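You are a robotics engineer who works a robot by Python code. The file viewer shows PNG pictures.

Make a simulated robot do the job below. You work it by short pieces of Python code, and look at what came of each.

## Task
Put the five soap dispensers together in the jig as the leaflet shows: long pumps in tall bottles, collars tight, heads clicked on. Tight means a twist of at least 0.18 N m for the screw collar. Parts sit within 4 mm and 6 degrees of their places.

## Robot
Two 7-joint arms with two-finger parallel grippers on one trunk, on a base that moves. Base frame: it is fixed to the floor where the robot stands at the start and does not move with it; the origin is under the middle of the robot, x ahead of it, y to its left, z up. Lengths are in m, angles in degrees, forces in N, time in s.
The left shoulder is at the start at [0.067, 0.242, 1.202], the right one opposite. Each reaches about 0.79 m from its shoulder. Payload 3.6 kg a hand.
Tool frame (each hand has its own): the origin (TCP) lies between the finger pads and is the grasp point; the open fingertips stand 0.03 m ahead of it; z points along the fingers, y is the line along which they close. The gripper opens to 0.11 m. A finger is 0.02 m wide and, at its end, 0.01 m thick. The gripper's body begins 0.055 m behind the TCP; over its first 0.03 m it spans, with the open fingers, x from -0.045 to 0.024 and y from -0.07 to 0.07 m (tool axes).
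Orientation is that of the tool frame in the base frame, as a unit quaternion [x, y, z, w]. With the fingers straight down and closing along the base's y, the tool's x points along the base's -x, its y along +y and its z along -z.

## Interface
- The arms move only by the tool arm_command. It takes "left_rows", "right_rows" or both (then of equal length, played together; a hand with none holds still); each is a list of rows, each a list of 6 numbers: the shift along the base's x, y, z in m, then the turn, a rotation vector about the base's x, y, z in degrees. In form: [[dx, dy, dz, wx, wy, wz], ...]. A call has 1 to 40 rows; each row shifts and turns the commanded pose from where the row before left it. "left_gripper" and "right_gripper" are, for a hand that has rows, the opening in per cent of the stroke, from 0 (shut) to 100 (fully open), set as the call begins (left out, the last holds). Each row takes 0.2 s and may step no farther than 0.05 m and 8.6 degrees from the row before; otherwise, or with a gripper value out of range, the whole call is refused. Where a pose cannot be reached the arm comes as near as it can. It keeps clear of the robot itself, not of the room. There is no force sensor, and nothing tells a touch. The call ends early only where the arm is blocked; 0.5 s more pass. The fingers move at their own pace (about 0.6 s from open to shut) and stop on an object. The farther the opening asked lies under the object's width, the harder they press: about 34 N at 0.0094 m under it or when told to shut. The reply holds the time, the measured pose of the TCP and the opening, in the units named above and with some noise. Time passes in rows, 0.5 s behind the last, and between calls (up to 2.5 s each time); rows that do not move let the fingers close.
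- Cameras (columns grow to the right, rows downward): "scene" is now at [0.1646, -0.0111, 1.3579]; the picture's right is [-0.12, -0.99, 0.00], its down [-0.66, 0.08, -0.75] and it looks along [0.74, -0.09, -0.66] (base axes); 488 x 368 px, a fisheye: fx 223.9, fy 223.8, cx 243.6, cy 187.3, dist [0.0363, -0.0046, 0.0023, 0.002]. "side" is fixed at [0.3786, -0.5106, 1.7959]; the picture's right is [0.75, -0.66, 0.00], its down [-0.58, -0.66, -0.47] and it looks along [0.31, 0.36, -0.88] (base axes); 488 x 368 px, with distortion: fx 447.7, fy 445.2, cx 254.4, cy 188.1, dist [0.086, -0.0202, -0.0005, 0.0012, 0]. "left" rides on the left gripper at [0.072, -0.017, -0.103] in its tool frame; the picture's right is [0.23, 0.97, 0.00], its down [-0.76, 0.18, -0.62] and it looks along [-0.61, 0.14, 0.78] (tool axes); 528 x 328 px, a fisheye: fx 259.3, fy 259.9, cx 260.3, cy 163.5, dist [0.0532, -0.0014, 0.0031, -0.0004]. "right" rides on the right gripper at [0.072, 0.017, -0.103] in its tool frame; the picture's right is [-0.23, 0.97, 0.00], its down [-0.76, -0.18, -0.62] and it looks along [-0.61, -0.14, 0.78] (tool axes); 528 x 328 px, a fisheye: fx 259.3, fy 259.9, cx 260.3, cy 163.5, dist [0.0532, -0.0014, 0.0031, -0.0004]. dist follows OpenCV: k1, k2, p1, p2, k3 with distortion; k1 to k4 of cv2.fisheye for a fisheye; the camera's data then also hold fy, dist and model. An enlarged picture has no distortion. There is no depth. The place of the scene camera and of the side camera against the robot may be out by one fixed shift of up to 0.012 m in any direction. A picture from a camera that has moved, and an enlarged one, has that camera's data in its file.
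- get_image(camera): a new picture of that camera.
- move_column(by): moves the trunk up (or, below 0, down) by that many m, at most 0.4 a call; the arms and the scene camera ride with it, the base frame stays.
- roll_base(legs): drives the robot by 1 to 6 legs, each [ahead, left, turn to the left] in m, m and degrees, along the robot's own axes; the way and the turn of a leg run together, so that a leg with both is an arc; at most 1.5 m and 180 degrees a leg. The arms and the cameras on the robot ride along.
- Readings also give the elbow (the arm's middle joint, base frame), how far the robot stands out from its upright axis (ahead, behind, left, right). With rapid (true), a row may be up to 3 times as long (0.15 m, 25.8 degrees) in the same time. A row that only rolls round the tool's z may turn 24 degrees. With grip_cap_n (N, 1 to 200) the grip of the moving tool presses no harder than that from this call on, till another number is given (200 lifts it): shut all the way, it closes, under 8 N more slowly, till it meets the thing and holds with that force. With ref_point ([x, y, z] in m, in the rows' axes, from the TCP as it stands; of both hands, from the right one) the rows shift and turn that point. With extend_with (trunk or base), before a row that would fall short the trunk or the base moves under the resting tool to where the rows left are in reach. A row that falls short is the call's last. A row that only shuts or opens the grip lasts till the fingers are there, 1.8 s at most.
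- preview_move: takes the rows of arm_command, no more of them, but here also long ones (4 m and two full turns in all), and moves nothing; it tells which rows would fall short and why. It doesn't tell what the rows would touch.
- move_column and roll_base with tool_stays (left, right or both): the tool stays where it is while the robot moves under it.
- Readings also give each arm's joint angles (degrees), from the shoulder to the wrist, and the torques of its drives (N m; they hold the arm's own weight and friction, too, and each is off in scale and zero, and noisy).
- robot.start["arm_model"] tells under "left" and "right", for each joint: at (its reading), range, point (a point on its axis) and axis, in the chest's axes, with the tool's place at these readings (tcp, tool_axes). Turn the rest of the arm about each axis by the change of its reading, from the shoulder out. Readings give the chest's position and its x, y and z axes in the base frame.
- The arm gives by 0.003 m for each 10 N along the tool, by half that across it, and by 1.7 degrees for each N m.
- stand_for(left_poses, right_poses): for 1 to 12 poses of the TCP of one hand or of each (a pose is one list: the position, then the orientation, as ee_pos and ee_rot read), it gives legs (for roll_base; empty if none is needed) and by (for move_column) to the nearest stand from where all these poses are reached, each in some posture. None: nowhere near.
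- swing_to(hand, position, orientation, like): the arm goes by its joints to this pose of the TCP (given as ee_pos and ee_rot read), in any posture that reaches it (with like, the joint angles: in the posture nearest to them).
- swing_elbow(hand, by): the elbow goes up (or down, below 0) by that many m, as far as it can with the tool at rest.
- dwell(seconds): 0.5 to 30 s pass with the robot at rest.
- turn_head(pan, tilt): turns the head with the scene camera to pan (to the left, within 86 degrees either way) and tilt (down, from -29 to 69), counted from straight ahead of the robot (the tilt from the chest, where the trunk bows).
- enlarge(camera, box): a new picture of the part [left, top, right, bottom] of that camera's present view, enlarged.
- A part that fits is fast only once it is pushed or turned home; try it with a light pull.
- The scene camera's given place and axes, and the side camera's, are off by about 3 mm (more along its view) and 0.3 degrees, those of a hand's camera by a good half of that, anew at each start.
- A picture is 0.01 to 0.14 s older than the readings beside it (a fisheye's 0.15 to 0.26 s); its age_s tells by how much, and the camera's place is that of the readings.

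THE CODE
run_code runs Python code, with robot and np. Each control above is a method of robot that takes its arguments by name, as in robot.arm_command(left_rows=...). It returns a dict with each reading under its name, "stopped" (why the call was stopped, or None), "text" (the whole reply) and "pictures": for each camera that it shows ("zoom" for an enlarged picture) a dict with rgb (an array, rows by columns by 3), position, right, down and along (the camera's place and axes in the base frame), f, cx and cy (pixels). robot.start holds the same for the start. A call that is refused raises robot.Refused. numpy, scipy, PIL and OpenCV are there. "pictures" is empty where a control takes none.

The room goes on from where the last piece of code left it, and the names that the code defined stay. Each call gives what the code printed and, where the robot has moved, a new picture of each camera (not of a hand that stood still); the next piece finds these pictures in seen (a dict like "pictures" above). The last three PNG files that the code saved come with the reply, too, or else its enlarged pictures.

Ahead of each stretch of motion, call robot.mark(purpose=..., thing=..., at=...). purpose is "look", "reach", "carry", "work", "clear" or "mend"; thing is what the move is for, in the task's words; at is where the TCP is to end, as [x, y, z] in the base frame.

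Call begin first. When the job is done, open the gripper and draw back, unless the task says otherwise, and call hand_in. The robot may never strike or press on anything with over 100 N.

Request:
begin()

```text
The code runs in /workdir/runs/start0.
t: 0.0
left_ee_pos: [0.476, 0.4519, 1.1371]
left_ee_rot: [-0.001, 1.0, 0.0, 0.0]
left_grip_width: 0.1098
left_joint angles: [99.3, -12.5, 68.7, 86.9, 31.2, 145.7, 46.9]
left_joint torques: [16.99, -0.83, -7.05, 0.4, -0.01, -0.06, -0.14]
left_elbow: [0.378, 0.2001, 1.2206]
right_ee_pos: [0.3444, -0.3252, 1.1827]
right_ee_rot: [0.0, 1.0, 0.0, 0.001]
right_grip_width: 0.1099
right_joint angles: [163.3, 68.3, -129.7, 123.4, -101.6, 121.3, -172.5]
right_joint torques: [8.45, -9.11, 5.58, -2.6, -0.07, 0.01, -0.05]
right_elbow: [0.143, -0.5218, 1.3171]
trunk travel left (down, up): [-0.317, 0.446]
robot x, y, heading: [0.0011, 0.001, 0.2]
stands out: [0.535, 0.27, 0.521, 0.598]
chest position: [0.0478, -0.0008, 1.204]
chest axes: [[0.9911, 0.0, -0.1329], [0.0, 1.0, 0.0001], [0.1329, -0.0001, 0.9911]]
head pan, tilt: [-6.8, 41.4]
at 0 s; pictures: scene, right, left, side
```

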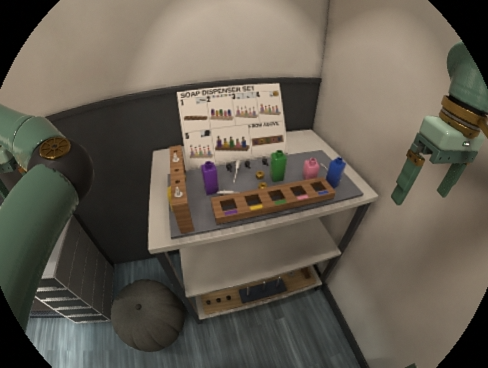

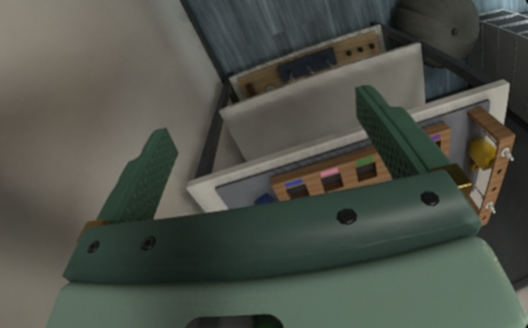

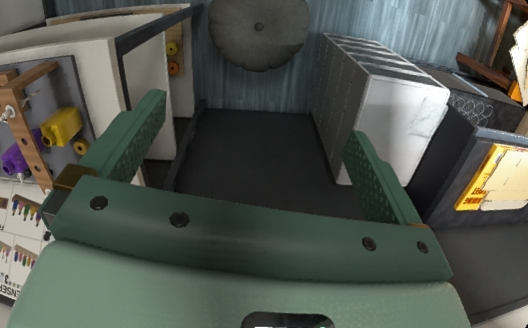

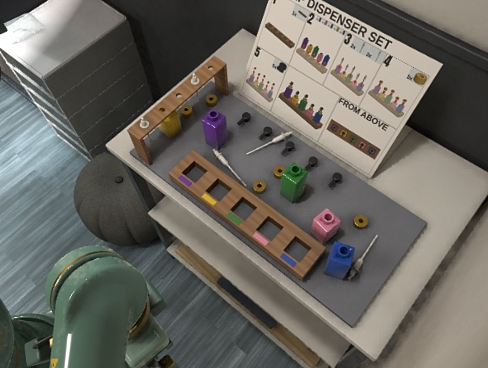

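```python
from PIL import Image
print(robot.start.keys())
print(robot.start['arm_model'])
for k,v in robot.start['pictures'].items(): print(k,{a:b for a,b in v.items() if a!='rgb'})
def save(p,name):
    Image.fromarray(np.asarray(p['rgb']).astype(np.uint8)).save(name)
Z={}
def zoom(cam,box,name):
    r=robot.enlarge(camera=cam,box=box)
    p=r['pictures']['zoom']; Z[name]=p; save(p,name+'.png'); 
    return p
p=zoom('scene',[172,78,292,168],'leaf')
print({a:b for a,b in p.items() if a!='rgb'},p['rgb'].shape)
p=zoom('side',[235,0,450,180],'leaf2')
p=zoom('scene',[155,130,365,250],'table')
```

```text
dict_keys(['stopped', 'text', 't', 'left_ee_pos', 'left_ee_rot', 'left_grip_width', 'left_joint angles', 'left_joint torques', 'left_elbow', 'right_ee_pos', 'right_ee_rot', 'right_grip_width', 'right_joint angles', 'right_joint torques', 'right_elbow', 'trunk travel left (down, up)', 'robot x, y, heading', 'stands out', 'chest position', 'chest axes', 'head pan, tilt', 'pictures', 'arm_model'])
{'left': {'at': [99.29, -12.5, 68.73, 86.94, 31.17, 145.66, 46.85], 'range': [[-66.0, 170.0], [-23.0, 147.0], [-147.0, 147.0], [2.0, 144.0], [-164.0, 164.0], [-164.0, 164.0], [-172.0, 172.0]], 'point': [[0.0194, 0.1738, 0.0002], [0.0194, 0.2418, 0.0002], [0.1096, 0.2215, 0.015], [0.3241, 0.2008, 0.0609], [0.3695, 0.2757, 0.1016], [0.4071, 0.4514, 0.1796], [0.4144, 0.4514, 0.1251]], 'axis': [[0.0, -1.0, 0.0001], [-0.1619, 0.0001, 0.9868], [-0.9634, 0.2164, -0.158], [-0.2283, -0.3541, 0.9069], [-0.1916, -0.897, -0.3984], [-0.6928, -0.5923, 0.4113], [-0.1332, -0.0004, 0.9911]], 'slides': [False, False, False, False, False, False, False], 'tcp': [0.4324, 0.4515, -0.0087], 'tool_axes': [[-0.9911, 0.0001, -0.1332], [0.0, 1.0, 0.0004], [0.1332, 0.0004, -0.9911]]}, 'right': {'at': [163.28, 68.32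, -129.67, 123.41, -101.64, 121.29, -172.45], 'range': [[-66.0, 170.0], [-23.0, 147.0], [-147.0, 147.0], [2.0, 144.0], [-164.0, 164.0], [-164.0, 164.0], [-172.0, 172.0]], 'point': [[0.0194, -0.1736, 0.0002], [0.0194, -0.2416, 0.0002], [0.0293, -0.3286, 0.0333], [0.0763, -0.5233, 0.1253], [0.1495, -0.4723, 0.1626], [0.2716, -0.3256, 0.2064], [0.2789, -0.3256, 0.1519]], 'axis': [[0.0, -1.0, 0.0001], [0.9579, 0.0, -0.2873], [0.1061, -0.9292, 0.3539], [-0.5669, 0.2359, 0.7893], [0.6235, 0.7491, 0.2239], [-0.0457, 0.8585, -0.5108], [0.1327, -0.0001, -0.9912]], 'slides': [False, False, False, False, False, False, False], 'tcp': [0.2968, -0.3256, 0.0181], 'tool_axes': [[-0.9912, 0.0007, -0.1327], [0.0007, 1.0, 0.0], [0.1327, -0.0001, -0.9912]]}}
scene {'position': array([ 0.1646, -0.0111,  1.3579]), 'right': array([-0.1187, -0.9929,  0.    ]), 'down': array([-0.6568,  0.0785, -0.75  ]), 'along': array([ 0.7447, -0.089 , -0.6614]), 'f': 223.9, 'cx': 243.6, 'cy': 187.3, 'fy': 223.8, 'dist': array([ 0.0363, -0.0046,  0.0023,  0.002 ]), 'model': 'fisheye', 'age_s': 0.203}
right {'position': array([ 0.2734, -0.3093,  1.2838]), 'right': array([2.264e-01, 9.741e-01, 7.000e-04]), 'down': array([ 0.7624, -0.1777,  0.6223]), 'along': array([ 0.6062, -0.1403, -0.7829]), 'f': 259.3, 'cx': 260.3, 'cy': 163.5, 'fy': 259.9, 'dist': array([ 0.0532, -0.0014,  0.0031, -0.0004]), 'model': 'fisheye', 'age_s': 0.192}
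left {'position': array([0.4049, 0.4351, 1.2402]), 'right': array([-0.2278,  0.9737, -0.0014]), 'down': array([0.7607, 0.1789, 0.6239]), 'along': array([ 0.6078,  0.1411, -0.7815]), 'f': 259.3, 'cx': 260.3, 'cy': 163.5, 'fy': 259.9, 'dist': array([ 0.0532, -0.0014,  0.0031, -0.0004]), 'model': 'fisheye', 'age_s': 0.205}
side {'position': array([ 0.3786, -0.5106,  1.7959]), 'right': array([ 0.7523, -0.6589,  0.    ]), 'down': array([-0.5806, -0.6629, -0.4728]), 'along': array([ 0.3115,  0.3557, -0.8812]), 'f': 447.7, 'cx': 254.4, 'cy': 188.1, 'fy': 445.2, 'dist': array([ 0.086 , -0.0202, -0.0005,  0.0012,  0.    ]), 'model': 'radial', 'age_s': 0.039}
{'position': array([ 0.1646, -0.0111,  1.3579]), 'right': array([-0.1187, -0.9929,  0.    ]), 'down': array([-0.6568,  0.0785, -0.75  ]), 'along': array([ 0.7447, -0.089 , -0.6614]), 'f': 822.0, 'cx': 293.2, 'cy': 503.2, 'age_s': 0.203} (488, 488, 3)
at 0 s; pictures: leaf.png, leaf2.png, table.png
```

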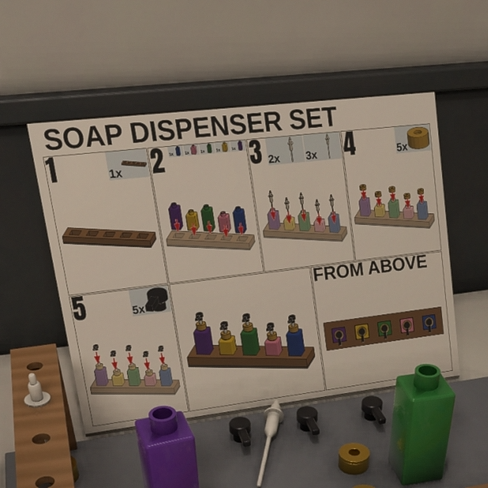

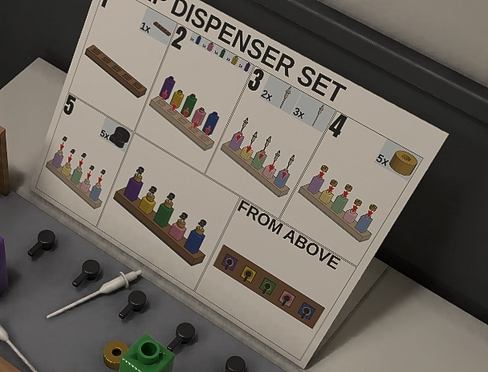

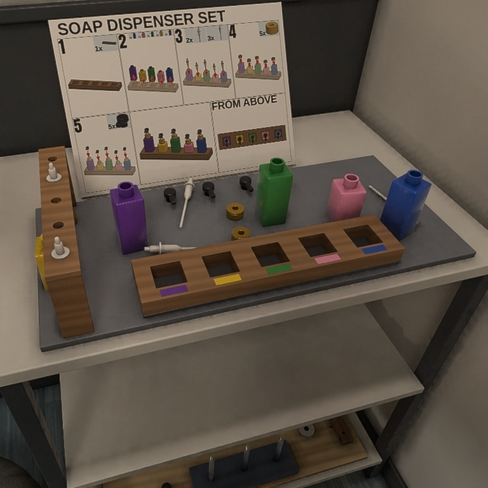

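```python
p=zoom('side',[275,80,335,135],'l_final')
p=zoom('side',[325,95,390,165],'l_above')
p=zoom('side',[290,10,375,100],'l_23')
```

```text
at 0 s; pictures: l_final.png, l_above.png, l_23.png
```

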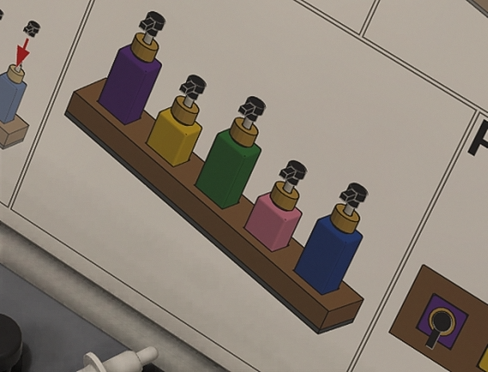

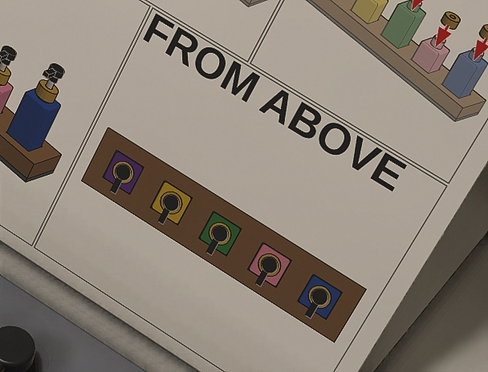

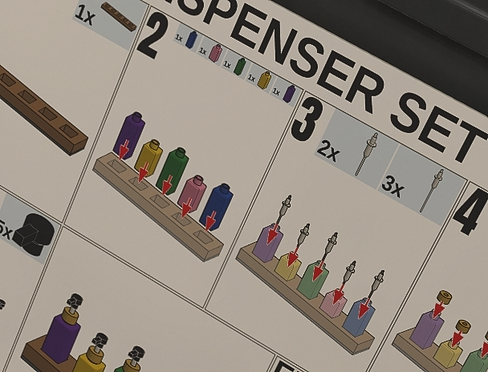

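```python
p=zoom('side',[120,50,250,180],'s_a')
p=zoom('side',[200,100,350,220],'s_b')
p=zoom('side',[270,190,400,300],'s_c')
```

```text
at 0 s; pictures: s_a.png, s_b.png, s_c.png
```

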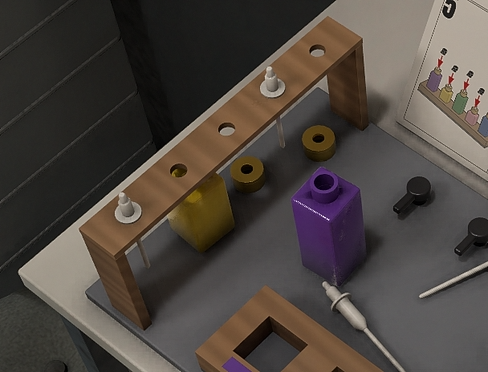

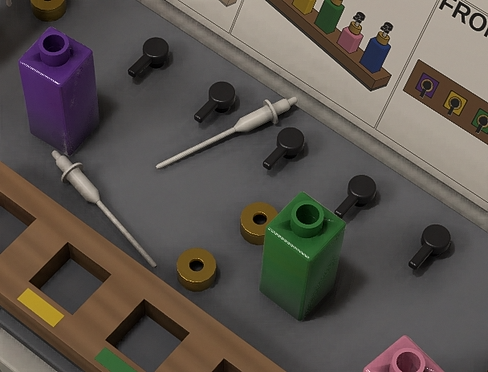

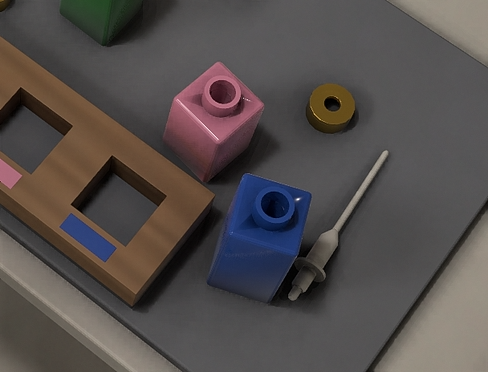

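```python
import cv2
from scipy.spatial.transform import Rotation as Rot
from scipy.optimize import least_squares
np.set_printoptions(precision=4,suppress=True,linewidth=160)
def camR(p): return np.array([p['right'],p['down'],p['along']],float)
def Kof(p): return np.array([[p['f'],0,p['cx']],[0,p.get('fy',p['f']),p['cy']],[0,0,1.]])
def ray(p,u,v):
    K=Kof(p); pt=np.array([[[u,v]]],float)
    if 'dist' in p:
        if p['model']=='fisheye':
            x=(u-K[0,2])/K[0,0]; y=(v-K[1,2])/K[1,1]; td=np.hypot(x,y); k=p['dist']; th=td
            for _ in range(20): th=td/(1+k[0]*th**2+k[1]*th**4+k[2]*th**6+k[3]*th**8)
            d=np.array([x/max(td,1e-9)*np.sin(th),y/max(td,1e-9)*np.sin(th),np.cos(th)])
        else:
            q=cv2.undistortPoints(pt,K,np.array(p['dist'],float))[0,0]; d=np.array([q[0],q[1],1])
    else: d=np.array([(u-K[0,2])/K[0,0],(v-K[1,2])/K[1,1],1])
    d=camR(p).T@d
    return np.array(p['position'],float),d/np.linalg.norm(d)
def proj(p,X):
    X=np.atleast_2d(np.array(X,float)); c=(X-np.array(p['position']))@camR(p).T; K=Kof(p)
    if 'dist' in p:
        if p['model']=='fisheye':
            r=np.hypot(c[:,0],c[:,1]); th=np.arctan2(r,c[:,2]); k=p['dist']
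            td=th*(1+k[0]*th**2+k[1]*th**4+k[2]*th**6+k[3]*th**8); s=td/np.maximum(r,1e-12)
            return np.c_[c[:,0]*s*K[0,0]+K[0,2],c[:,1]*s*K[1,1]+K[1,2]]
        return cv2.projectPoints(c,np.zeros(3),np.zeros(3),K,np.array(p['dist'],float))[0][:,0]
    return np.c_[c[:,0]/c[:,2]*K[0,0]+K[0,2],c[:,1]/c[:,2]*K[1,1]+K[1,2]]
def onz(p,u,v,z):
    o,d=ray(p,u,v); return o+d*(z-o[2])/d[2]
def tri(*obs):
    A=np.zeros((3,3)); b=np.zeros(3); rs=[]
    for p,u,v in obs:
        o,d=ray(p,u,v); M=np.eye(3)-np.outer(d,d); A+=M; b+=M@o; rs.append((o,M))
    X=np.linalg.solve(A,b)
    return X,[round(float(np.linalg.norm(M@(X-o))),4) for o,M in rs]
def show(p,name,s=2,pts=None,crop=None,lines=None,grid=0):
    im=np.asarray(p['rgb']).astype(np.uint8)
    x0=y0=0
    if crop is not None:
        x0,y0,x1,y1=[int(c) for c in crop]; x0=max(x0,0); y0=max(y0,0); im=im[y0:y1,x0:x1]
    im=cv2.resize(im,None,fx=s,fy=s,interpolation=cv2.INTER_CUBIC)
    def T(q): return (int(round(((q[0]-x0+.5)*s-.5)*16)),int(round(((q[1]-y0+.5)*s-.5)*16)))
    if lines is not None:
        for L in lines:
            q=proj(p,L)
            for a,b in zip(q[:-1],q[1:]): cv2.line(im,T(a),T(b),(0,255,255),1,cv2.LINE_AA,4)
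    if pts is not None:
        for q in proj(p,pts): cv2.circle(im,T(q),32,(255,0,0),-1,cv2.LINE_AA,4)
    Image.fromarray(im).save(name+'.png')
p=zoom('scene',[160,140,230,210],'c_a')
p=zoom('scene',[215,145,290,220],'c_b')
p=zoom('scene',[280,140,355,215],'c_c')
```

```text
at 0 s; pictures: c_a.png, c_b.png, c_c.png
```

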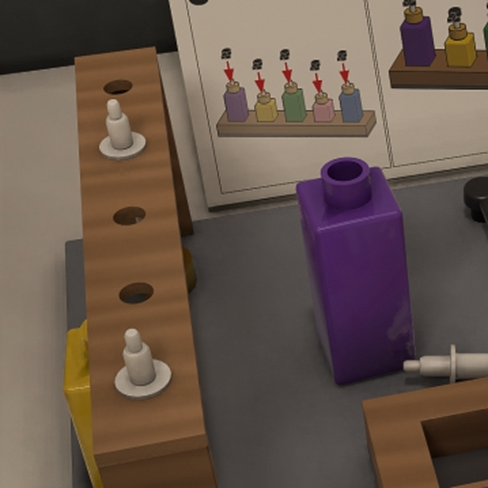

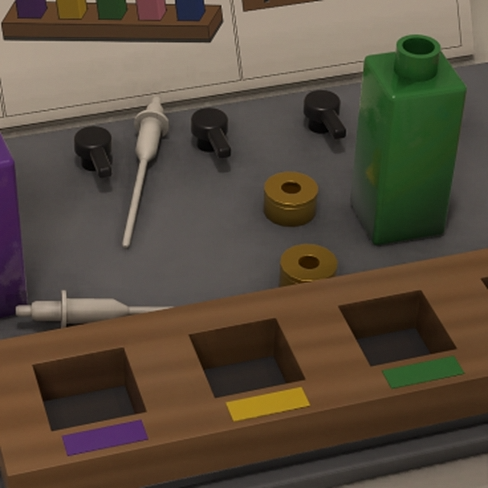

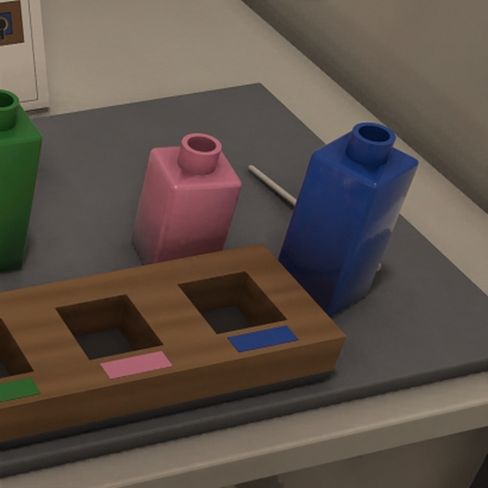

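```python
M={'purple':[('c_a',345,170),('s_a',324,181)],
'green':[('c_b',418,46),('s_b',308,213)],
'pink':[('c_c',200,147),('s_c',222,91)],
'blue':[('c_c',373,135),('s_c',274,203)],
'rp1':[('c_a',133,333),('s_a',124,194)],
'rp2':[('c_a',114,102),('s_a',270,69)],
'hole2':[('c_a',136,293),('s_a',178,170)],
'hole3':[('c_a',129,216),('s_a',227,129)],
'hole5':[('c_a',118,87),('s_a',317,50)],
'colA':[('c_b',291,187),('s_b',260,218)],
'colB':[('c_b',309,262),('s_b',196,264)],
'head1':[('c_b',93,139),('s_b',155,48)],
'head2':[('c_b',209,121),('s_b',222,93)],
'head3':[('c_b',321,102),('s_b',290,139)],
'p1end':[('c_b',126,244),('s_b',158,166)],
'p3end':[('c_c',250,168),('s_c',386,153)],
'jig_br':[('c_c',264,245),('s_c',214,197)],
'jig_fr':[('c_c',345,337),('s_c',136,294)],
'pk5_bl':[('c_c',179,285),('s_c',114,155)],
'pk5_br':[('c_c',246,272),('s_c',166,193)],
'pk5_fr':[('c_c',286,319),('s_c',126,246)],
'pk5_fl':[('c_c',215,333),('s_c',72,205)],
'jig_bl':[('c_a',363,401),('s_a',265,286)],
'pk1_bl':[('c_b',34,364),('s_a',270,317)],
'pk2_bl':[('c_b',190,334),('s_b',68,243)],
'pk2_br':[('c_b',277,319),('s_b',110,274)],
'pk2_fr':[('c_b',304,380),('s_b',72,315)],
'pk2_fl':[('c_b',212,397),('s_b',29,282)],
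}
for k,v in M.items():
    print(k,*tri(*[(Z[n],u,w) for n,u,w in v]))
p=zoom('side',[140,85,210,155],'s_y')
p=zoom('left',[0,60,130,200],'h_y')
p=zoom('right',[420,80,528,230],'r_y')
```

```text
purple [0.7272 0.0304 0.9692] [0.0015, 0.0015]
green [ 0.7672 -0.2009  0.968 ] [0.0021, 0.0021]
pink [ 0.751  -0.3192  0.9373] [0.0023, 0.0023]
blue [ 0.7098 -0.3953  0.9669] [0.0023, 0.0023]
rp1 [0.5931 0.1066 0.9942] [0.0009, 0.0009]
rp2 [0.7548 0.1319 0.9956] [0.0008, 0.0008]
hole2 [0.6455 0.1155 0.9712] [0.001, 0.001]
hole3 [0.7007 0.1243 0.9702] [0.0008, 0.0008]
hole5 [0.8091 0.1416 0.971 ] [0.0013, 0.0013]
colA [ 0.782  -0.143   0.8711] [0.0019, 0.0019]
colB [ 0.7176 -0.141   0.8715] [0.0021, 0.0021]
head1 [ 0.7831 -0.0212  0.9313] [0.0217, 0.0217]
head2 [ 0.7943 -0.0843  0.9294] [0.0213, 0.0213]
head3 [ 0.8043 -0.1473  0.9292] [0.0209, 0.0209]
p1end [ 0.7593 -0.0484  0.8579] [0.0018, 0.0018]
p3end [ 0.8367 -0.4043  0.855 ] [0.0022, 0.0022]
jig_br [ 0.7159 -0.3562  0.8885] [0.0019, 0.0019]
jig_fr [ 0.6349 -0.3687  0.8879] [0.0019, 0.0019]
pk5_bl [ 0.6877 -0.2941  0.8883] [0.0024, 0.0024]
pk5_br [ 0.6937 -0.3352  0.8894] [0.003, 0.003]
pk5_fr [ 0.6517 -0.3425  0.8887] [0.0016, 0.0016]
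pk5_fl [ 0.6453 -0.3002  0.8882] [0.0011, 0.0011]
jig_bl [0.6552 0.03   0.8899] [0.001, 0.001]
pk1_bl [0.64   0.0036 0.8892] [0.0009, 0.0009]
pk2_bl [ 0.6513 -0.0708  0.8895] [0.0012, 0.0012]
pk2_br [ 0.6571 -0.113   0.8902] [0.0022, 0.0022]
pk2_fr [ 0.6156 -0.1193  0.8887] [0.0013, 0.0013]
pk2_fl [ 0.6095 -0.0763  0.8883] [0.0005, 0.0005]
at 0 s; pictures: s_y.png, h_y.png, r_y.png
```

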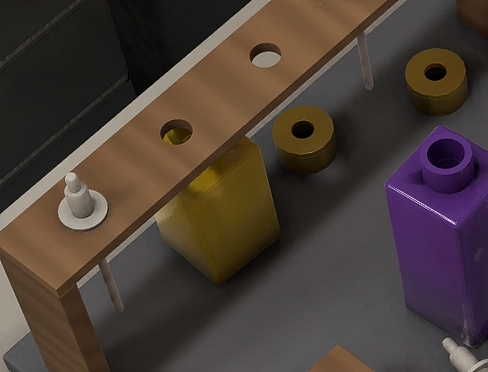

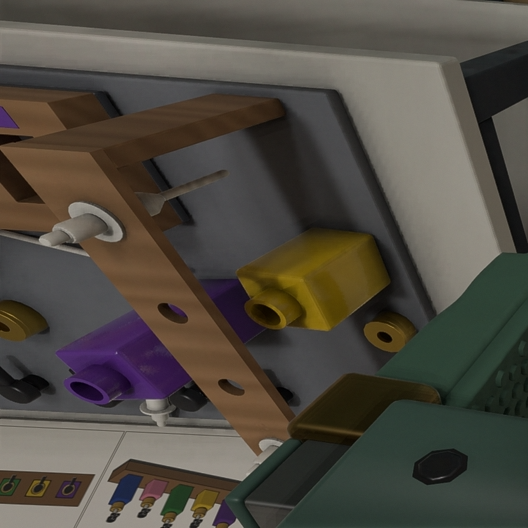

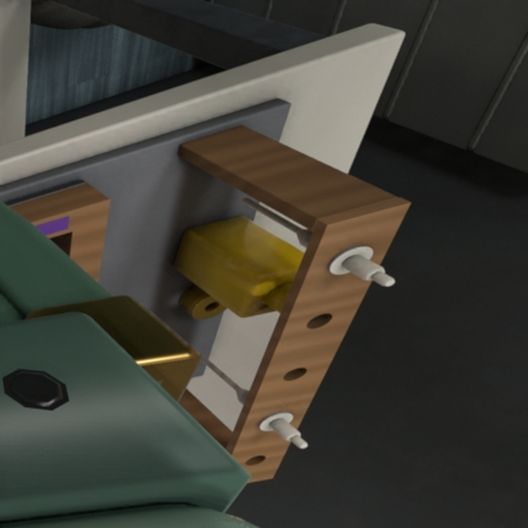

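```python
p=zoom('right',[245,140,345,220],'r_a')
p=zoom('right',[320,130,410,200],'r_b')
p=zoom('left',[0,100,70,230],'h_b')
```

```text
at 0 s; pictures: r_a.png, r_b.png, h_b.png
```

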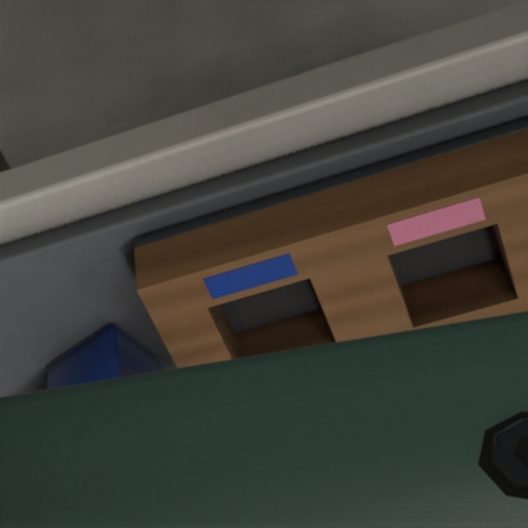

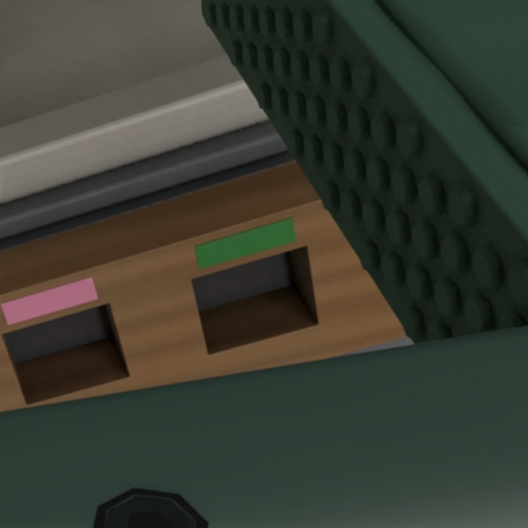

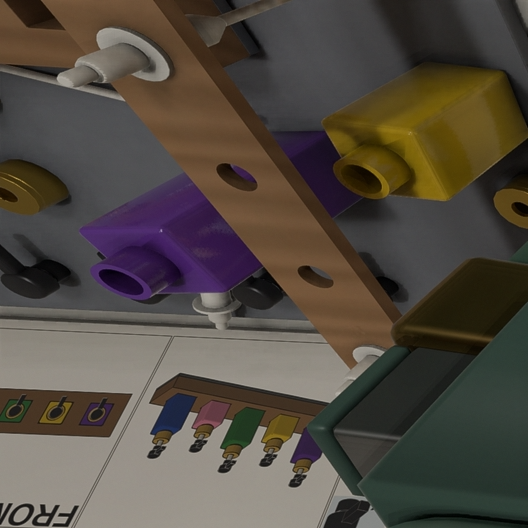

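```python
for k in ['head1','head2','head3']: M.pop(k)
M['head1']=[('c_b',93,139),('s_b',155,48)]
M.pop('head1')
M['head2']=[('c_b',93,139),('s_b',222,93)]
M['head3']=[('c_b',209,121),('s_b',290,139)]
M['head4']=[('c_b',321,102),('s_b',361,187)]
M['purple']+=[('h_b',122,282)]
M['rp1']+=[('h_b',60,79),('r_y',393,282)]
M['rp2']+=[('r_y',305,445)]
M['hole2']+=[('h_b',237,177),('r_y',319,321)]
M['hole3']+=[('h_b',315,276),('r_y',295,374)]
M['hole5']+=[('r_y',255,460)]
M['jig_fr']+=[('r_a',139,290)]
M['pk5_fr']+=[('r_a',210,308)]
M['pk5_fl']+=[('r_a',311,279)]
M['pk4_fr']=[('r_a',389,256),('c_c',162,344),('s_c',28,176)][:2]
M['pk4_fl']=[('r_a',497,225),('c_c',87,360)]
M['pk4_bl']=[('r_a',517,298),('c_c',56,309),('s_c',21,88)]
M['pk4_br']=[('r_a',414,326),('c_c',127,296),('s_c',73,127)]
M['pk3_bl']=[('r_b',318,324),('c_b',339,306),('s_b',147,300)]
M['pk3_br']=[('r_b',209,353),('c_b',421,291),('s_b',190,332)]
M['pk3_fr']=[('r_b',192,280),('c_b',455,350)]
M['pk3_fl']=[('r_b',307,246),('c_b',368,366),('s_b',106,341)]
M['rack_fl']=[('r_y',410,203),('s_a',80,229),('c_a',95,452)]
M['rack_fr']=[('r_y',328,224),('s_a',109,260),('c_a',206,434),('h_y',99,151)]
M['colC']=[('s_y',302,129),('h_y',384,337)]
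M['p1tip']=[('s_b',296,100),('h_b',223,328),('c_b',157,99)]
cam_of=lambda n: {'c':'scene','s':'side','h':'left','r':'right'}[n[0]]
names=['scene','side','left','right']
def adj(p,dp,dr):
    q=dict(p); R=Rot.from_rotvec(dr).as_matrix()
    q['position']=np.array(p['position'])+dp
    for k in('right','down','along'): q[k]=R@np.array(p[k])
    return q
keys=list(M)
X0=np.array([tri(*[(Z[n],u,w) for n,u,w in M[k]])[0] for k in keys])
def unpack(x):
    sh=x[:3]; C={}
    for i,n in enumerate(names):
        dp=x[3+6*i:6+6*i]+(sh if i<2 else 0); C[n]=(dp,x[6+6*i:9+6*i])
    return C,x[27:].reshape(-1,3)
def res(x):
    C,X=unpack(x); r=[x[:3]/0.007]
    for i in range(4):
        s=1 if i<2 else .6
        r+= [x[3+6*i:6+6*i]/(0.002*s), x[6+6*i:9+6*i]/np.radians(.2*s)]
    for k,P in zip(keys,X):
        for n,u,v in M[k]:
            r.append((proj(adj(Z[n],*C[cam_of(n)]),P)[0]-[u,v])/1.5)
    return np.concatenate(r)
sol=least_squares(res,np.r_[np.zeros(27),X0.ravel()],loss='soft_l1')
C,X=unpack(sol.x); print(sol.x[:3]); 
for n in C: print(n,C[n][0],np.degrees(C[n][1]))
for k,P in zip(keys,X): print(k,P,[np.round(proj(adj(Z[n],*C[cam_of(n)]),P)[0]-[u,v],1).tolist() for n,u,v in M[k]])
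```

```text
[0.0013 0.0014 0.0048]
scene [0.0016 0.0019 0.0052] [-0.3162 -0.2693  0.1335]
side [0.0012 0.0011 0.0048] [ 0.0118  0.0254 -0.0902]
left [-0.0006 -0.     -0.0007] [ 0.0399  0.1892 -0.0134]
right [ 0.0005 -0.      0.0006] [ 0.1208 -0.0863 -0.0564]
purple [0.7284 0.0304 0.9768] [[-0.3, 0.1], [0.1, 0.5], [-0.1, 0.3]]
green [ 0.7677 -0.2004  0.9773] [[-0.2, -0.2], [0.0, 0.3]]
pink [ 0.7513 -0.3183  0.9477] [[-0.2, -0.2], [-0.0, 0.3]]
blue [ 0.7102 -0.394   0.9775] [[-0.1, -0.1], [-0.0, 0.2]]
rp1 [0.5922 0.1059 1.0036] [[-0.3, -0.9], [-2.8, 0.6], [0.2, -0.8], [-0.7, 1.4]]
rp2 [0.7553 0.1321 1.0033] [[-0.0, 0.3], [-1.1, -0.4], [-0.6, 1.0]]
hole2 [0.6471 0.115  0.9784] [[1.1, -0.5], [0.6, 0.4], [0.5, -0.8], [1.7, 0.3]]
hole3 [0.7011 0.1234 0.9785] [[1.8, -0.3], [-0.6, 0.2], [0.6, -0.1], [0.9, 0.2]]
hole5 [0.811  0.1418 0.9778] [[0.1, 0.2], [0.6, 0.1], [0.5, 0.0]]
colA [ 0.7824 -0.143   0.8811] [[-0.1, -0.1], [0.0, 0.2]]
colB [ 0.7182 -0.1411  0.8813] [[-0.4, -0.4], [0.0, 0.9]]
p1end [ 0.7598 -0.0488  0.8673] [[-0.2, -0.2], [0.0, 0.5]]
p3end [ 0.8361 -0.403   0.8672] [[0.4, 0.4], [0.0, -0.5]]
jig_br [ 0.7163 -0.3551  0.8997] [[0.2, 0.2], [0.0, -0.4]]
jig_fr [ 0.6358 -0.3676  0.8991] [[0.1, -0.1], [0.1, -0.2], [-0.0, -0.2]]
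pk5_bl [ 0.6883 -0.2934  0.8989] [[-0.5, -0.5], [-0.1, 0.9]]
pk5_br [ 0.694  -0.3345  0.9002] [[-0.9, -0.9], [-0.1, 2.1]]
pk5_fr [ 0.6524 -0.3416  0.8993] [[0.2, 0.7], [-0.0, -0.4], [-0.0, 0.3]]
pk5_fl [ 0.6463 -0.2995  0.8986] [[0.9, 0.9], [0.3, -1.2], [0.2, 0.1]]
jig_bl [0.6563 0.0296 0.8984] [[0.0, 0.0], [-0.0, -0.0]]
pk1_bl [0.6412 0.0033 0.8979] [[0.1, 0.1], [-0.0, -0.2]]
pk2_bl [ 0.6524 -0.0709  0.8987] [[0.1, 0.1], [-0.0, -0.2]]
pk2_br [ 0.6579 -0.1132  0.8993] [[-0.6, -0.5], [-0.0, 1.7]]
pk2_fr [ 0.6167 -0.1193  0.8981] [[0.1, 0.1], [0.0, -0.1]]
pk2_fl [ 0.611  -0.0762  0.8976] [[0.5, 0.5], [0.0, -1.5]]
head2 [ 0.8388 -0.0369  0.8818] [[-0.0, -0.0], [0.0, 0.0]]
head3 [ 0.8493 -0.1058  0.8819] [[-0.1, -0.1], [0.0, 0.2]]
head4 [ 0.8598 -0.1747  0.8829] [[0.2, 0.2], [-0.0, -0.3]]
pk4_fr [ 0.6419 -0.268   0.898 ] [[0.1, 0.5], [0.1, 0.7]]
pk4_fl [ 0.6369 -0.2255  0.896 ] [[-0.0, -0.0], [-0.0, -0.0]]
pk4_bl [ 0.6759 -0.2193  0.8986] [[0.5, -0.3], [0.3, -0.2], [0.6, 0.3]]
pk4_br [ 0.6823 -0.2614  0.8987] [[-0.3, -0.1], [-0.2, -0.3], [-0.2, 0.0]]
pk3_bl [ 0.6652 -0.1451  0.8977] [[-0.8, 0.1], [-0.4, -0.2], [-1.2, -0.3]]
pk3_br [ 0.6711 -0.1872  0.8981] [[-0.0, 0.2], [-0.6, -0.3], [-0.1, 1.6]]
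pk3_fr [ 0.6303 -0.1939  0.897 ] [[-0.2, -0.9], [-0.2, -1.3]]
pk3_fl [ 0.6233 -0.1511  0.8971] [[0.4, -0.5], [0.8, 0.2], [1.0, -1.2]]
rack_fl [0.5563 0.1204 0.9775] [[0.2, 0.9], [-0.1, -0.8], [0.3, 0.9]]
rack_fr [0.573  0.0979 0.9626] [[-1.6, -2.0], [9.3, -14.6], [-36.6, 10.0], [-8.7, 15.2]]
colC [0.725  0.1495 0.8819] [[-0.0, 0.1], [0.0, 0.2]]
p1tip [ 0.8819 -0.0787  0.8776] [[-0.1, -1.0], [0.1, -0.9], [0.4, -0.3]]
at 0 s; pictures: none, as the robot has not moved
```

```python
M.pop('rack_fr'); keys=list(M)
X0=np.array([tri(*[(Z[n],u,w) for n,u,w in M[k]])[0] for k in keys])
sol=least_squares(res,np.r_[np.zeros(27),X0.ravel()],loss='soft_l1')
C,X=unpack(sol.x); PT=dict(zip(keys,X))
for n in C: print(n,C[n][0],np.degrees(C[n][1]))
A={n:adj(p,*C[cam_of(n)]) for n,p in Z.items() if n[1]=='_' and n[0] in 'cshr'}
S0={n:adj(p,*C[n]) for n,p in robot.start['pictures'].items()}
show(S0['scene'],'sc',s=3)
show(S0['side'],'sd',s=3)
show(S0['right'],'rt',s=2)
```

```text
scene [0.0025 0.0007 0.0047] [-0.2967 -0.2524  0.1659]
side [0.0019 0.0004 0.0042] [ 0.015   0.0316 -0.0311]
left [-0.0009  0.0001 -0.0008] [ 0.0563  0.1381 -0.0546]
right [ 0.0008 -0.0001  0.0006] [ 0.1043 -0.0754 -0.0853]
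at 0 s; pictures: sc.png, sd.png, rt.png
```

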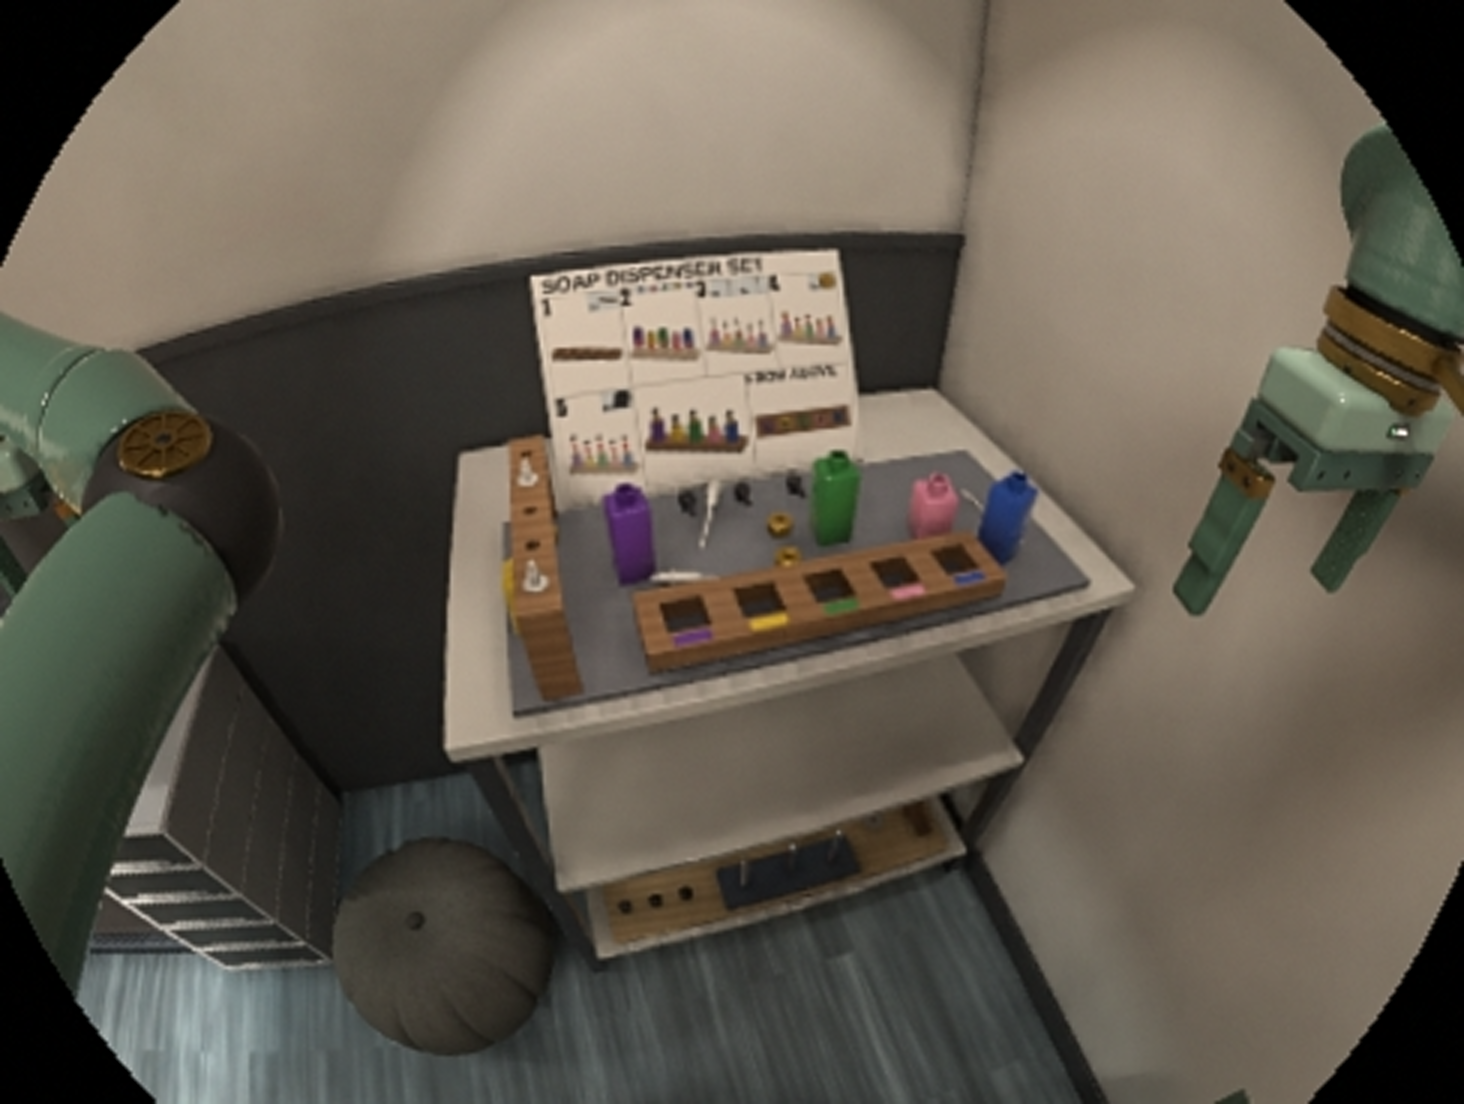

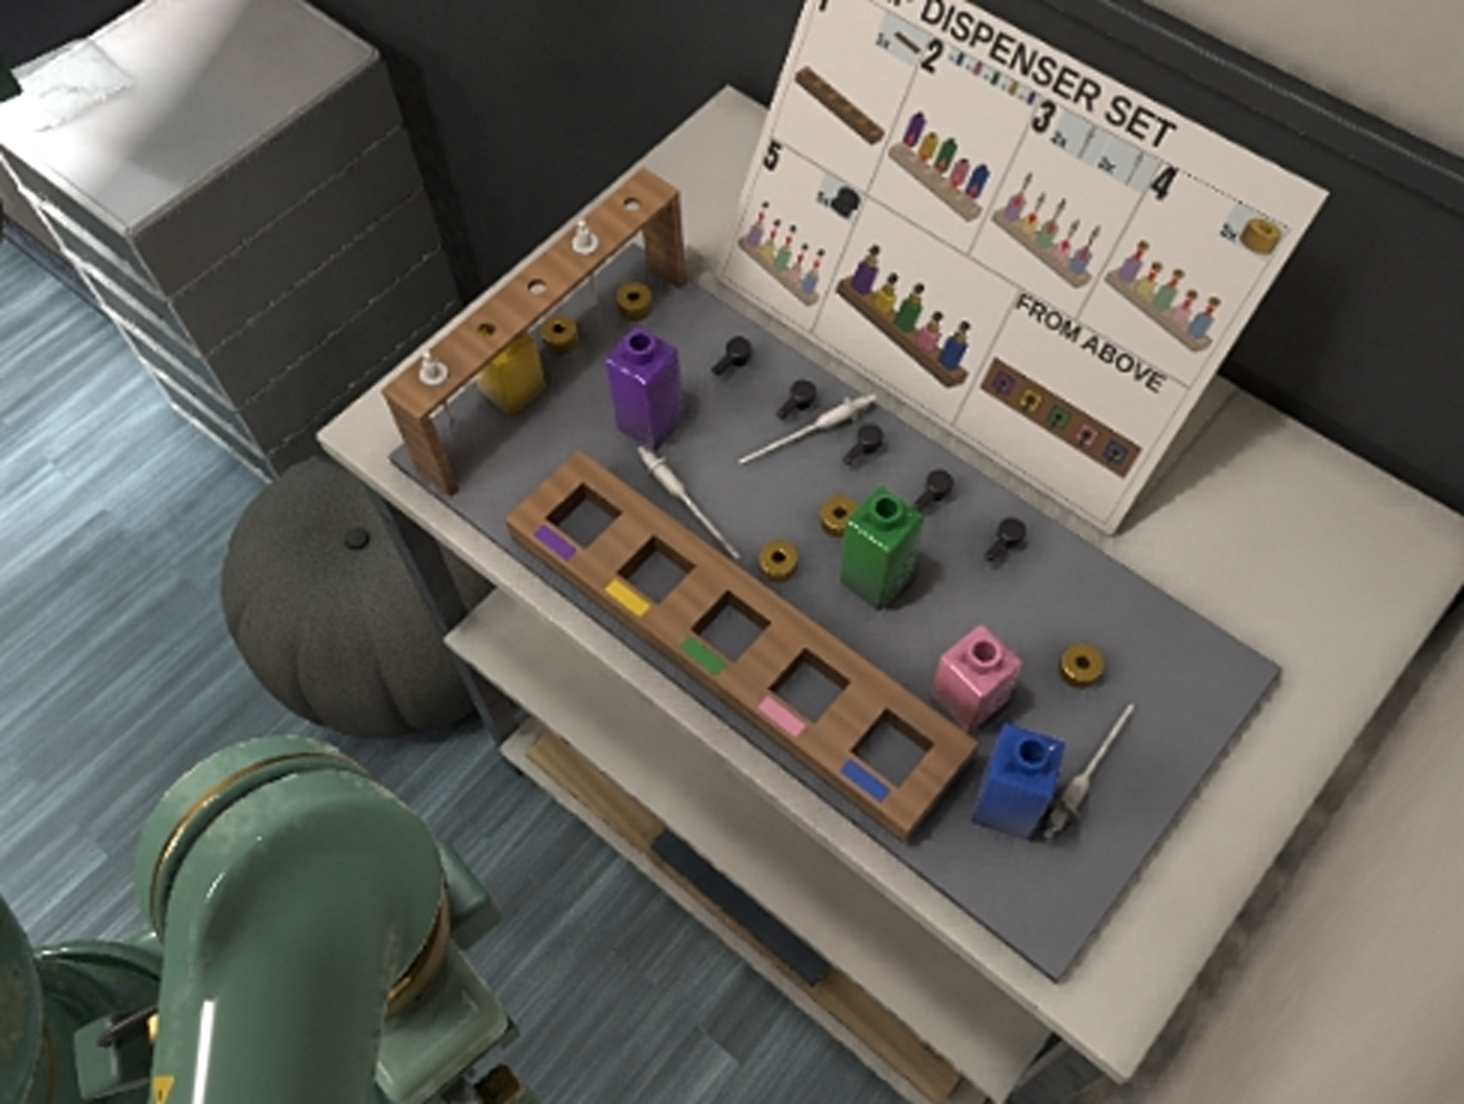

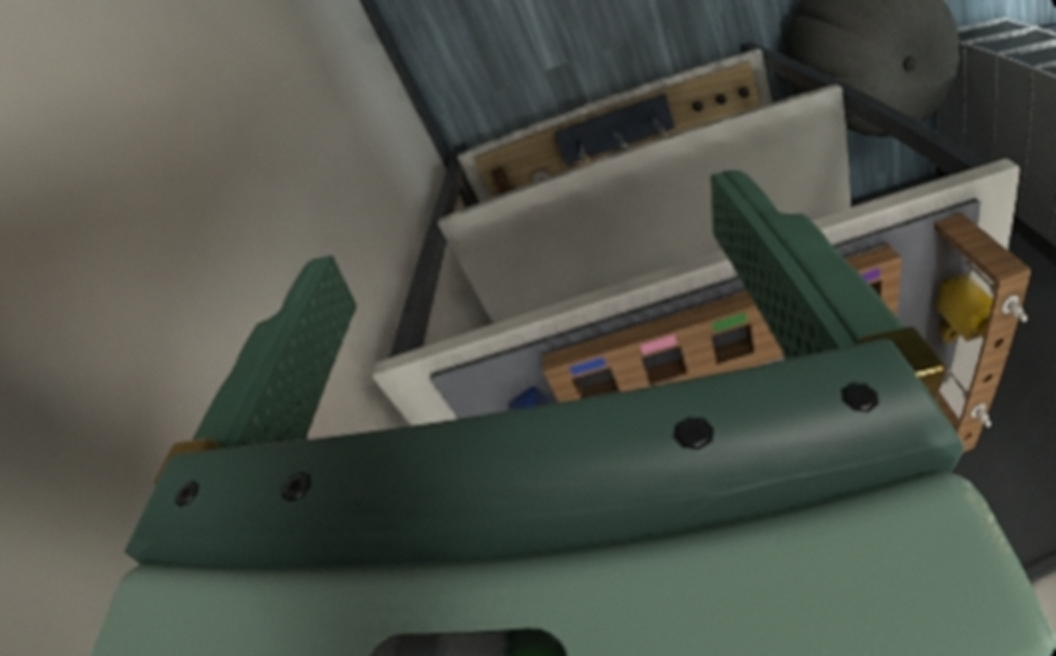

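```python
f3=lambda u,v,s=3:((u+.5)/s-.5,(v+.5)/s-.5)
sc,sd,rt=S0['scene'],S0['side'],S0['right']
YAW=9.0
Rc=Rot.from_euler('z',YAW,degrees=True).as_matrix()
toC=lambda X: np.array(X,float)@Rc
toB=lambda X: np.array(X,float)@Rc.T
def T2(a,b): 
    X,e=tri((sc,*f3(*a)),(sd,*f3(*b))); return X,toC(X),e
print('cart FL',T2((445,750),(317,434)))
print('cart FR',T2((1134,587),(1125,1080)))
print('cart BL',T2((459,453),(729,86)))
print('mat FL',T2((515,712),(391,457)))
print('mat FR',T2((1087,580),(1057,979)))
print('mat BR',T2((963,451),(1280,668)))
print('leaf TR',T2((836,250),(1329,191)))
for q in [(975,868),(1085,1100)]:
    X=onz(sc,*f3(*q),0); print('wall floor',X,toC(X))
for q in [(345,805),(440,792)]:
    X=onz(sc,*f3(*q),0); print('back wall floor',X,toC(X))
for q in [(1112,535),(722,283)]:
    X=onz(sd,*f3(*q),0.862); print('leaf bottom',X,toC(X))
print('cushion',T2((416,919),(357,538)))
print('cabinet',T2((163,833),(133,235)))
for k in PT: print(k,toC(PT[k]))
```

```text
cart FL (array([0.5167, 0.2164, 0.8488]), array([0.5442, 0.1329, 0.8488]), [0.0, 0.0])
cart FR (array([ 0.6407, -0.5702,  0.8556]), array([ 0.5436, -0.6634,  0.8556]), [0.0029, 0.0029])
cart BL (array([1.0435, 0.3007, 0.8522]), array([1.0777, 0.1338, 0.8522]), [0.0024, 0.0024])
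mat FL (array([0.5475, 0.147 , 0.8627]), array([0.5638, 0.0596, 0.8627]), [0.0001, 0.0001])
mat FR (array([ 0.6519, -0.4986,  0.8652]), array([ 0.5659, -0.5944,  0.8652]), [0.0029, 0.0029])
mat BR (array([ 0.9478, -0.4514,  0.861 ]), array([ 0.8656, -0.5942,  0.861 ]), [0.0026, 0.0026])
leaf TR (array([ 1.0893, -0.2674,  1.1186]), array([ 1.0341, -0.4345,  1.1186]), [0.0017, 0.0017])
wall floor [ 0.6536 -0.607   0.    ] [ 0.5506 -0.7017  0.    ]
wall floor [ 0.105  -0.6833  0.    ] [-0.0032 -0.6913  0.    ]
back wall floor [0.936  0.8346 0.    ] [1.055  0.6779 0.    ]
back wall floor [0.9728 0.5855 0.    ] [1.0524 0.4261 0.    ]
leaf bottom [ 0.9382 -0.2936  0.862 ] [ 0.8808 -0.4368  0.862 ]
leaf bottom [0.8725 0.1089 0.862 ] [ 0.8787 -0.029   0.862 ]
cushion (array([0.546 , 0.4664, 0.2994]), array([0.6123, 0.3753, 0.2994]), [0.001, 0.001])
cabinet (array([0.5493, 0.8013, 0.5721]), array([0.6679, 0.7055, 0.5721]), [0.0013, 0.0013])
purple [ 0.7242 -0.0847  0.9765]
green [ 0.7269 -0.3185  0.9773]
pink [ 0.6925 -0.4323  0.9476]
blue [ 0.6401 -0.5006  0.9773]
rp1 [0.6016 0.0113 1.0033]
rp2 [0.7661 0.0113 1.0035]
hole2 [0.6573 0.0116 0.9781]
hole3 [0.7119 0.0116 0.9783]
hole5 [0.8226 0.0122 0.978 ]
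colA [ 0.7502 -0.2641  0.8812]
colB [ 0.6871 -0.2523  0.8814]
p1end [ 0.7425 -0.1677  0.8676]
p3end [ 0.763  -0.5291  0.867 ]
jig_br [ 0.6521 -0.4632  0.8996]
jig_fr [ 0.5708 -0.463   0.8989]
pk5_bl [ 0.6341 -0.398   0.8988]
pk5_br [ 0.6334 -0.4394  0.9002]
pk5_fr [ 0.5912 -0.4399  0.8992]
pk5_fl [ 0.5917 -0.3973  0.8986]
jig_bl [ 0.6525 -0.0743  0.8988]
pk1_bl [ 0.6335 -0.0979  0.8983]
pk2_bl [ 0.6331 -0.1728  0.8989]
pk2_br [ 0.632  -0.2154  0.8995]
pk2_fr [ 0.5904 -0.215   0.8983]
pk2_fl [ 0.5914 -0.1715  0.8979]
head2 [ 0.8223 -0.1682  0.882 ]
head3 [ 0.822  -0.2378  0.8821]
head4 [ 0.8217 -0.3075  0.883 ]
pk4_fr [ 0.5921 -0.3656  0.8981]
pk4_fl [ 0.5938 -0.3228  0.8961]
pk4_bl [ 0.6333 -0.3228  0.8987]
pk4_br [ 0.6331 -0.3654  0.8988]
pk3_bl [ 0.6342 -0.248   0.8979]
pk3_br [ 0.6336 -0.2904  0.8982]
pk3_fr [ 0.5922 -0.2906  0.8972]
pk3_fl [ 0.5919 -0.2473  0.8974]
rack_fl [0.5679 0.0307 0.978 ]
colC [0.7393 0.0339 0.8815]
p1tip [ 0.8586 -0.2162  0.8776]
at 0 s; pictures: none, as the robot has not moved
```

```python
def zc(cam,Xc,half=40,name=None):
    """enlarge around a cart-frame point, with the calibration applied"""
    cur=robot.get_image(camera=cam)['pictures'][cam]
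    cur=fix(cur,cam)
    u,v=proj(cur,toB(Xc))[0]; H,W=cur['rgb'].shape[:2]
    hh=half*(H/W if cam=='side' else 1)
    box=[int(max(0,u-half)),int(max(0,v-hh)),int(min(W,u+half)),int(min(H,v+hh))]
    p=fix(robot.enlarge(camera=cam,box=box)['pictures']['zoom'],cam)
    if name: A[name]=p
    return p
def fix(p,cam): return adj(p,*C[cam]) if cam in('scene','side') else dict(p)
def panel(p,s=1.5,pts=None,lines=None,crop=None):
    show(p,'/tmp/_p',s=s,pts=None if pts is None else toB(pts),lines=None if lines is None else [toB(L) for L in lines],crop=crop)
    return np.array(Image.open('/tmp/_p.png'))
def mosaic(ims,name,cols=2):
    h=max(i.shape[0] for i in ims); w=max(i.shape[1] for i in ims); rows=(len(ims)+cols-1)//cols
    o=np.zeros((rows*h,cols*w,3),np.uint8)
    for k,i in enumerate(ims): o[(k//cols)*h:(k//cols)*h+i.shape[0],(k%cols)*w:(k%cols)*w+i.shape[1]]=i
    Image.fromarray(o).save(name+'.png')
def circ(c,r,n=32,ax=None):
    t=np.linspace(0,2*np.pi,n+1); 
    if ax is None: return np.array(c)+np.c_[r*np.cos(t),r*np.sin(t),0*t]
    ax=np.array(ax,float); ax/=np.linalg.norm(ax); a=np.cross(ax,[0,0,1.] if abs(ax[2])<.9 else [1.,0,0]); a/=np.linalg.norm(a); b=np.cross(ax,a)
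    return np.array(c)+r*(np.outer(np.cos(t),a)+np.outer(np.sin(t),b))
def sq(x,y,z,w,yaw,d=None):
    d=w if d is None else d
    R=Rot.from_euler('z',yaw,degrees=True).as_matrix()
    return np.array([x,y,z])+np.array([[-w/2,-d/2,0],[w/2,-d/2,0],[w/2,d/2,0],[-w/2,d/2,0],[-w/2,-d/2,0]])@R.T
def ortho(p,x,y,z,half=.04,n=400):
    g=np.linspace(half,-half,n); XX,YY=np.meshgrid(x+g,y+g,indexing='ij')
    q=proj(p,toB(np.c_[XX.ravel(),YY.ravel(),np.full(n*n,z)])).astype(np.float32)
    im=cv2.remap(np.asarray(p['rgb']).astype(np.uint8),q[:,0].reshape(n,n),q[:,1].reshape(n,n),cv2.INTER_CUBIC)
    return im
ims=[]
for k in ['purple','green','pink','blue']:
    c=toC(PT[k])
    for cam in('side','scene'):
        p=zc(cam,c-[0,0,.04],half=42 if cam=='side' else 30,name=cam+'_'+k)
        ims.append(ortho(p,c[0],c[1],c[2]-.014))
mosaic(ims[0::2]+ims[1::2],'m',cols=4)
mosaic([panel(A['side_'+k]) for k in ['purple','green','pink','blue']],'m2')
```

```text
at 0 s; pictures: m.png, _p.png, m2.png
```

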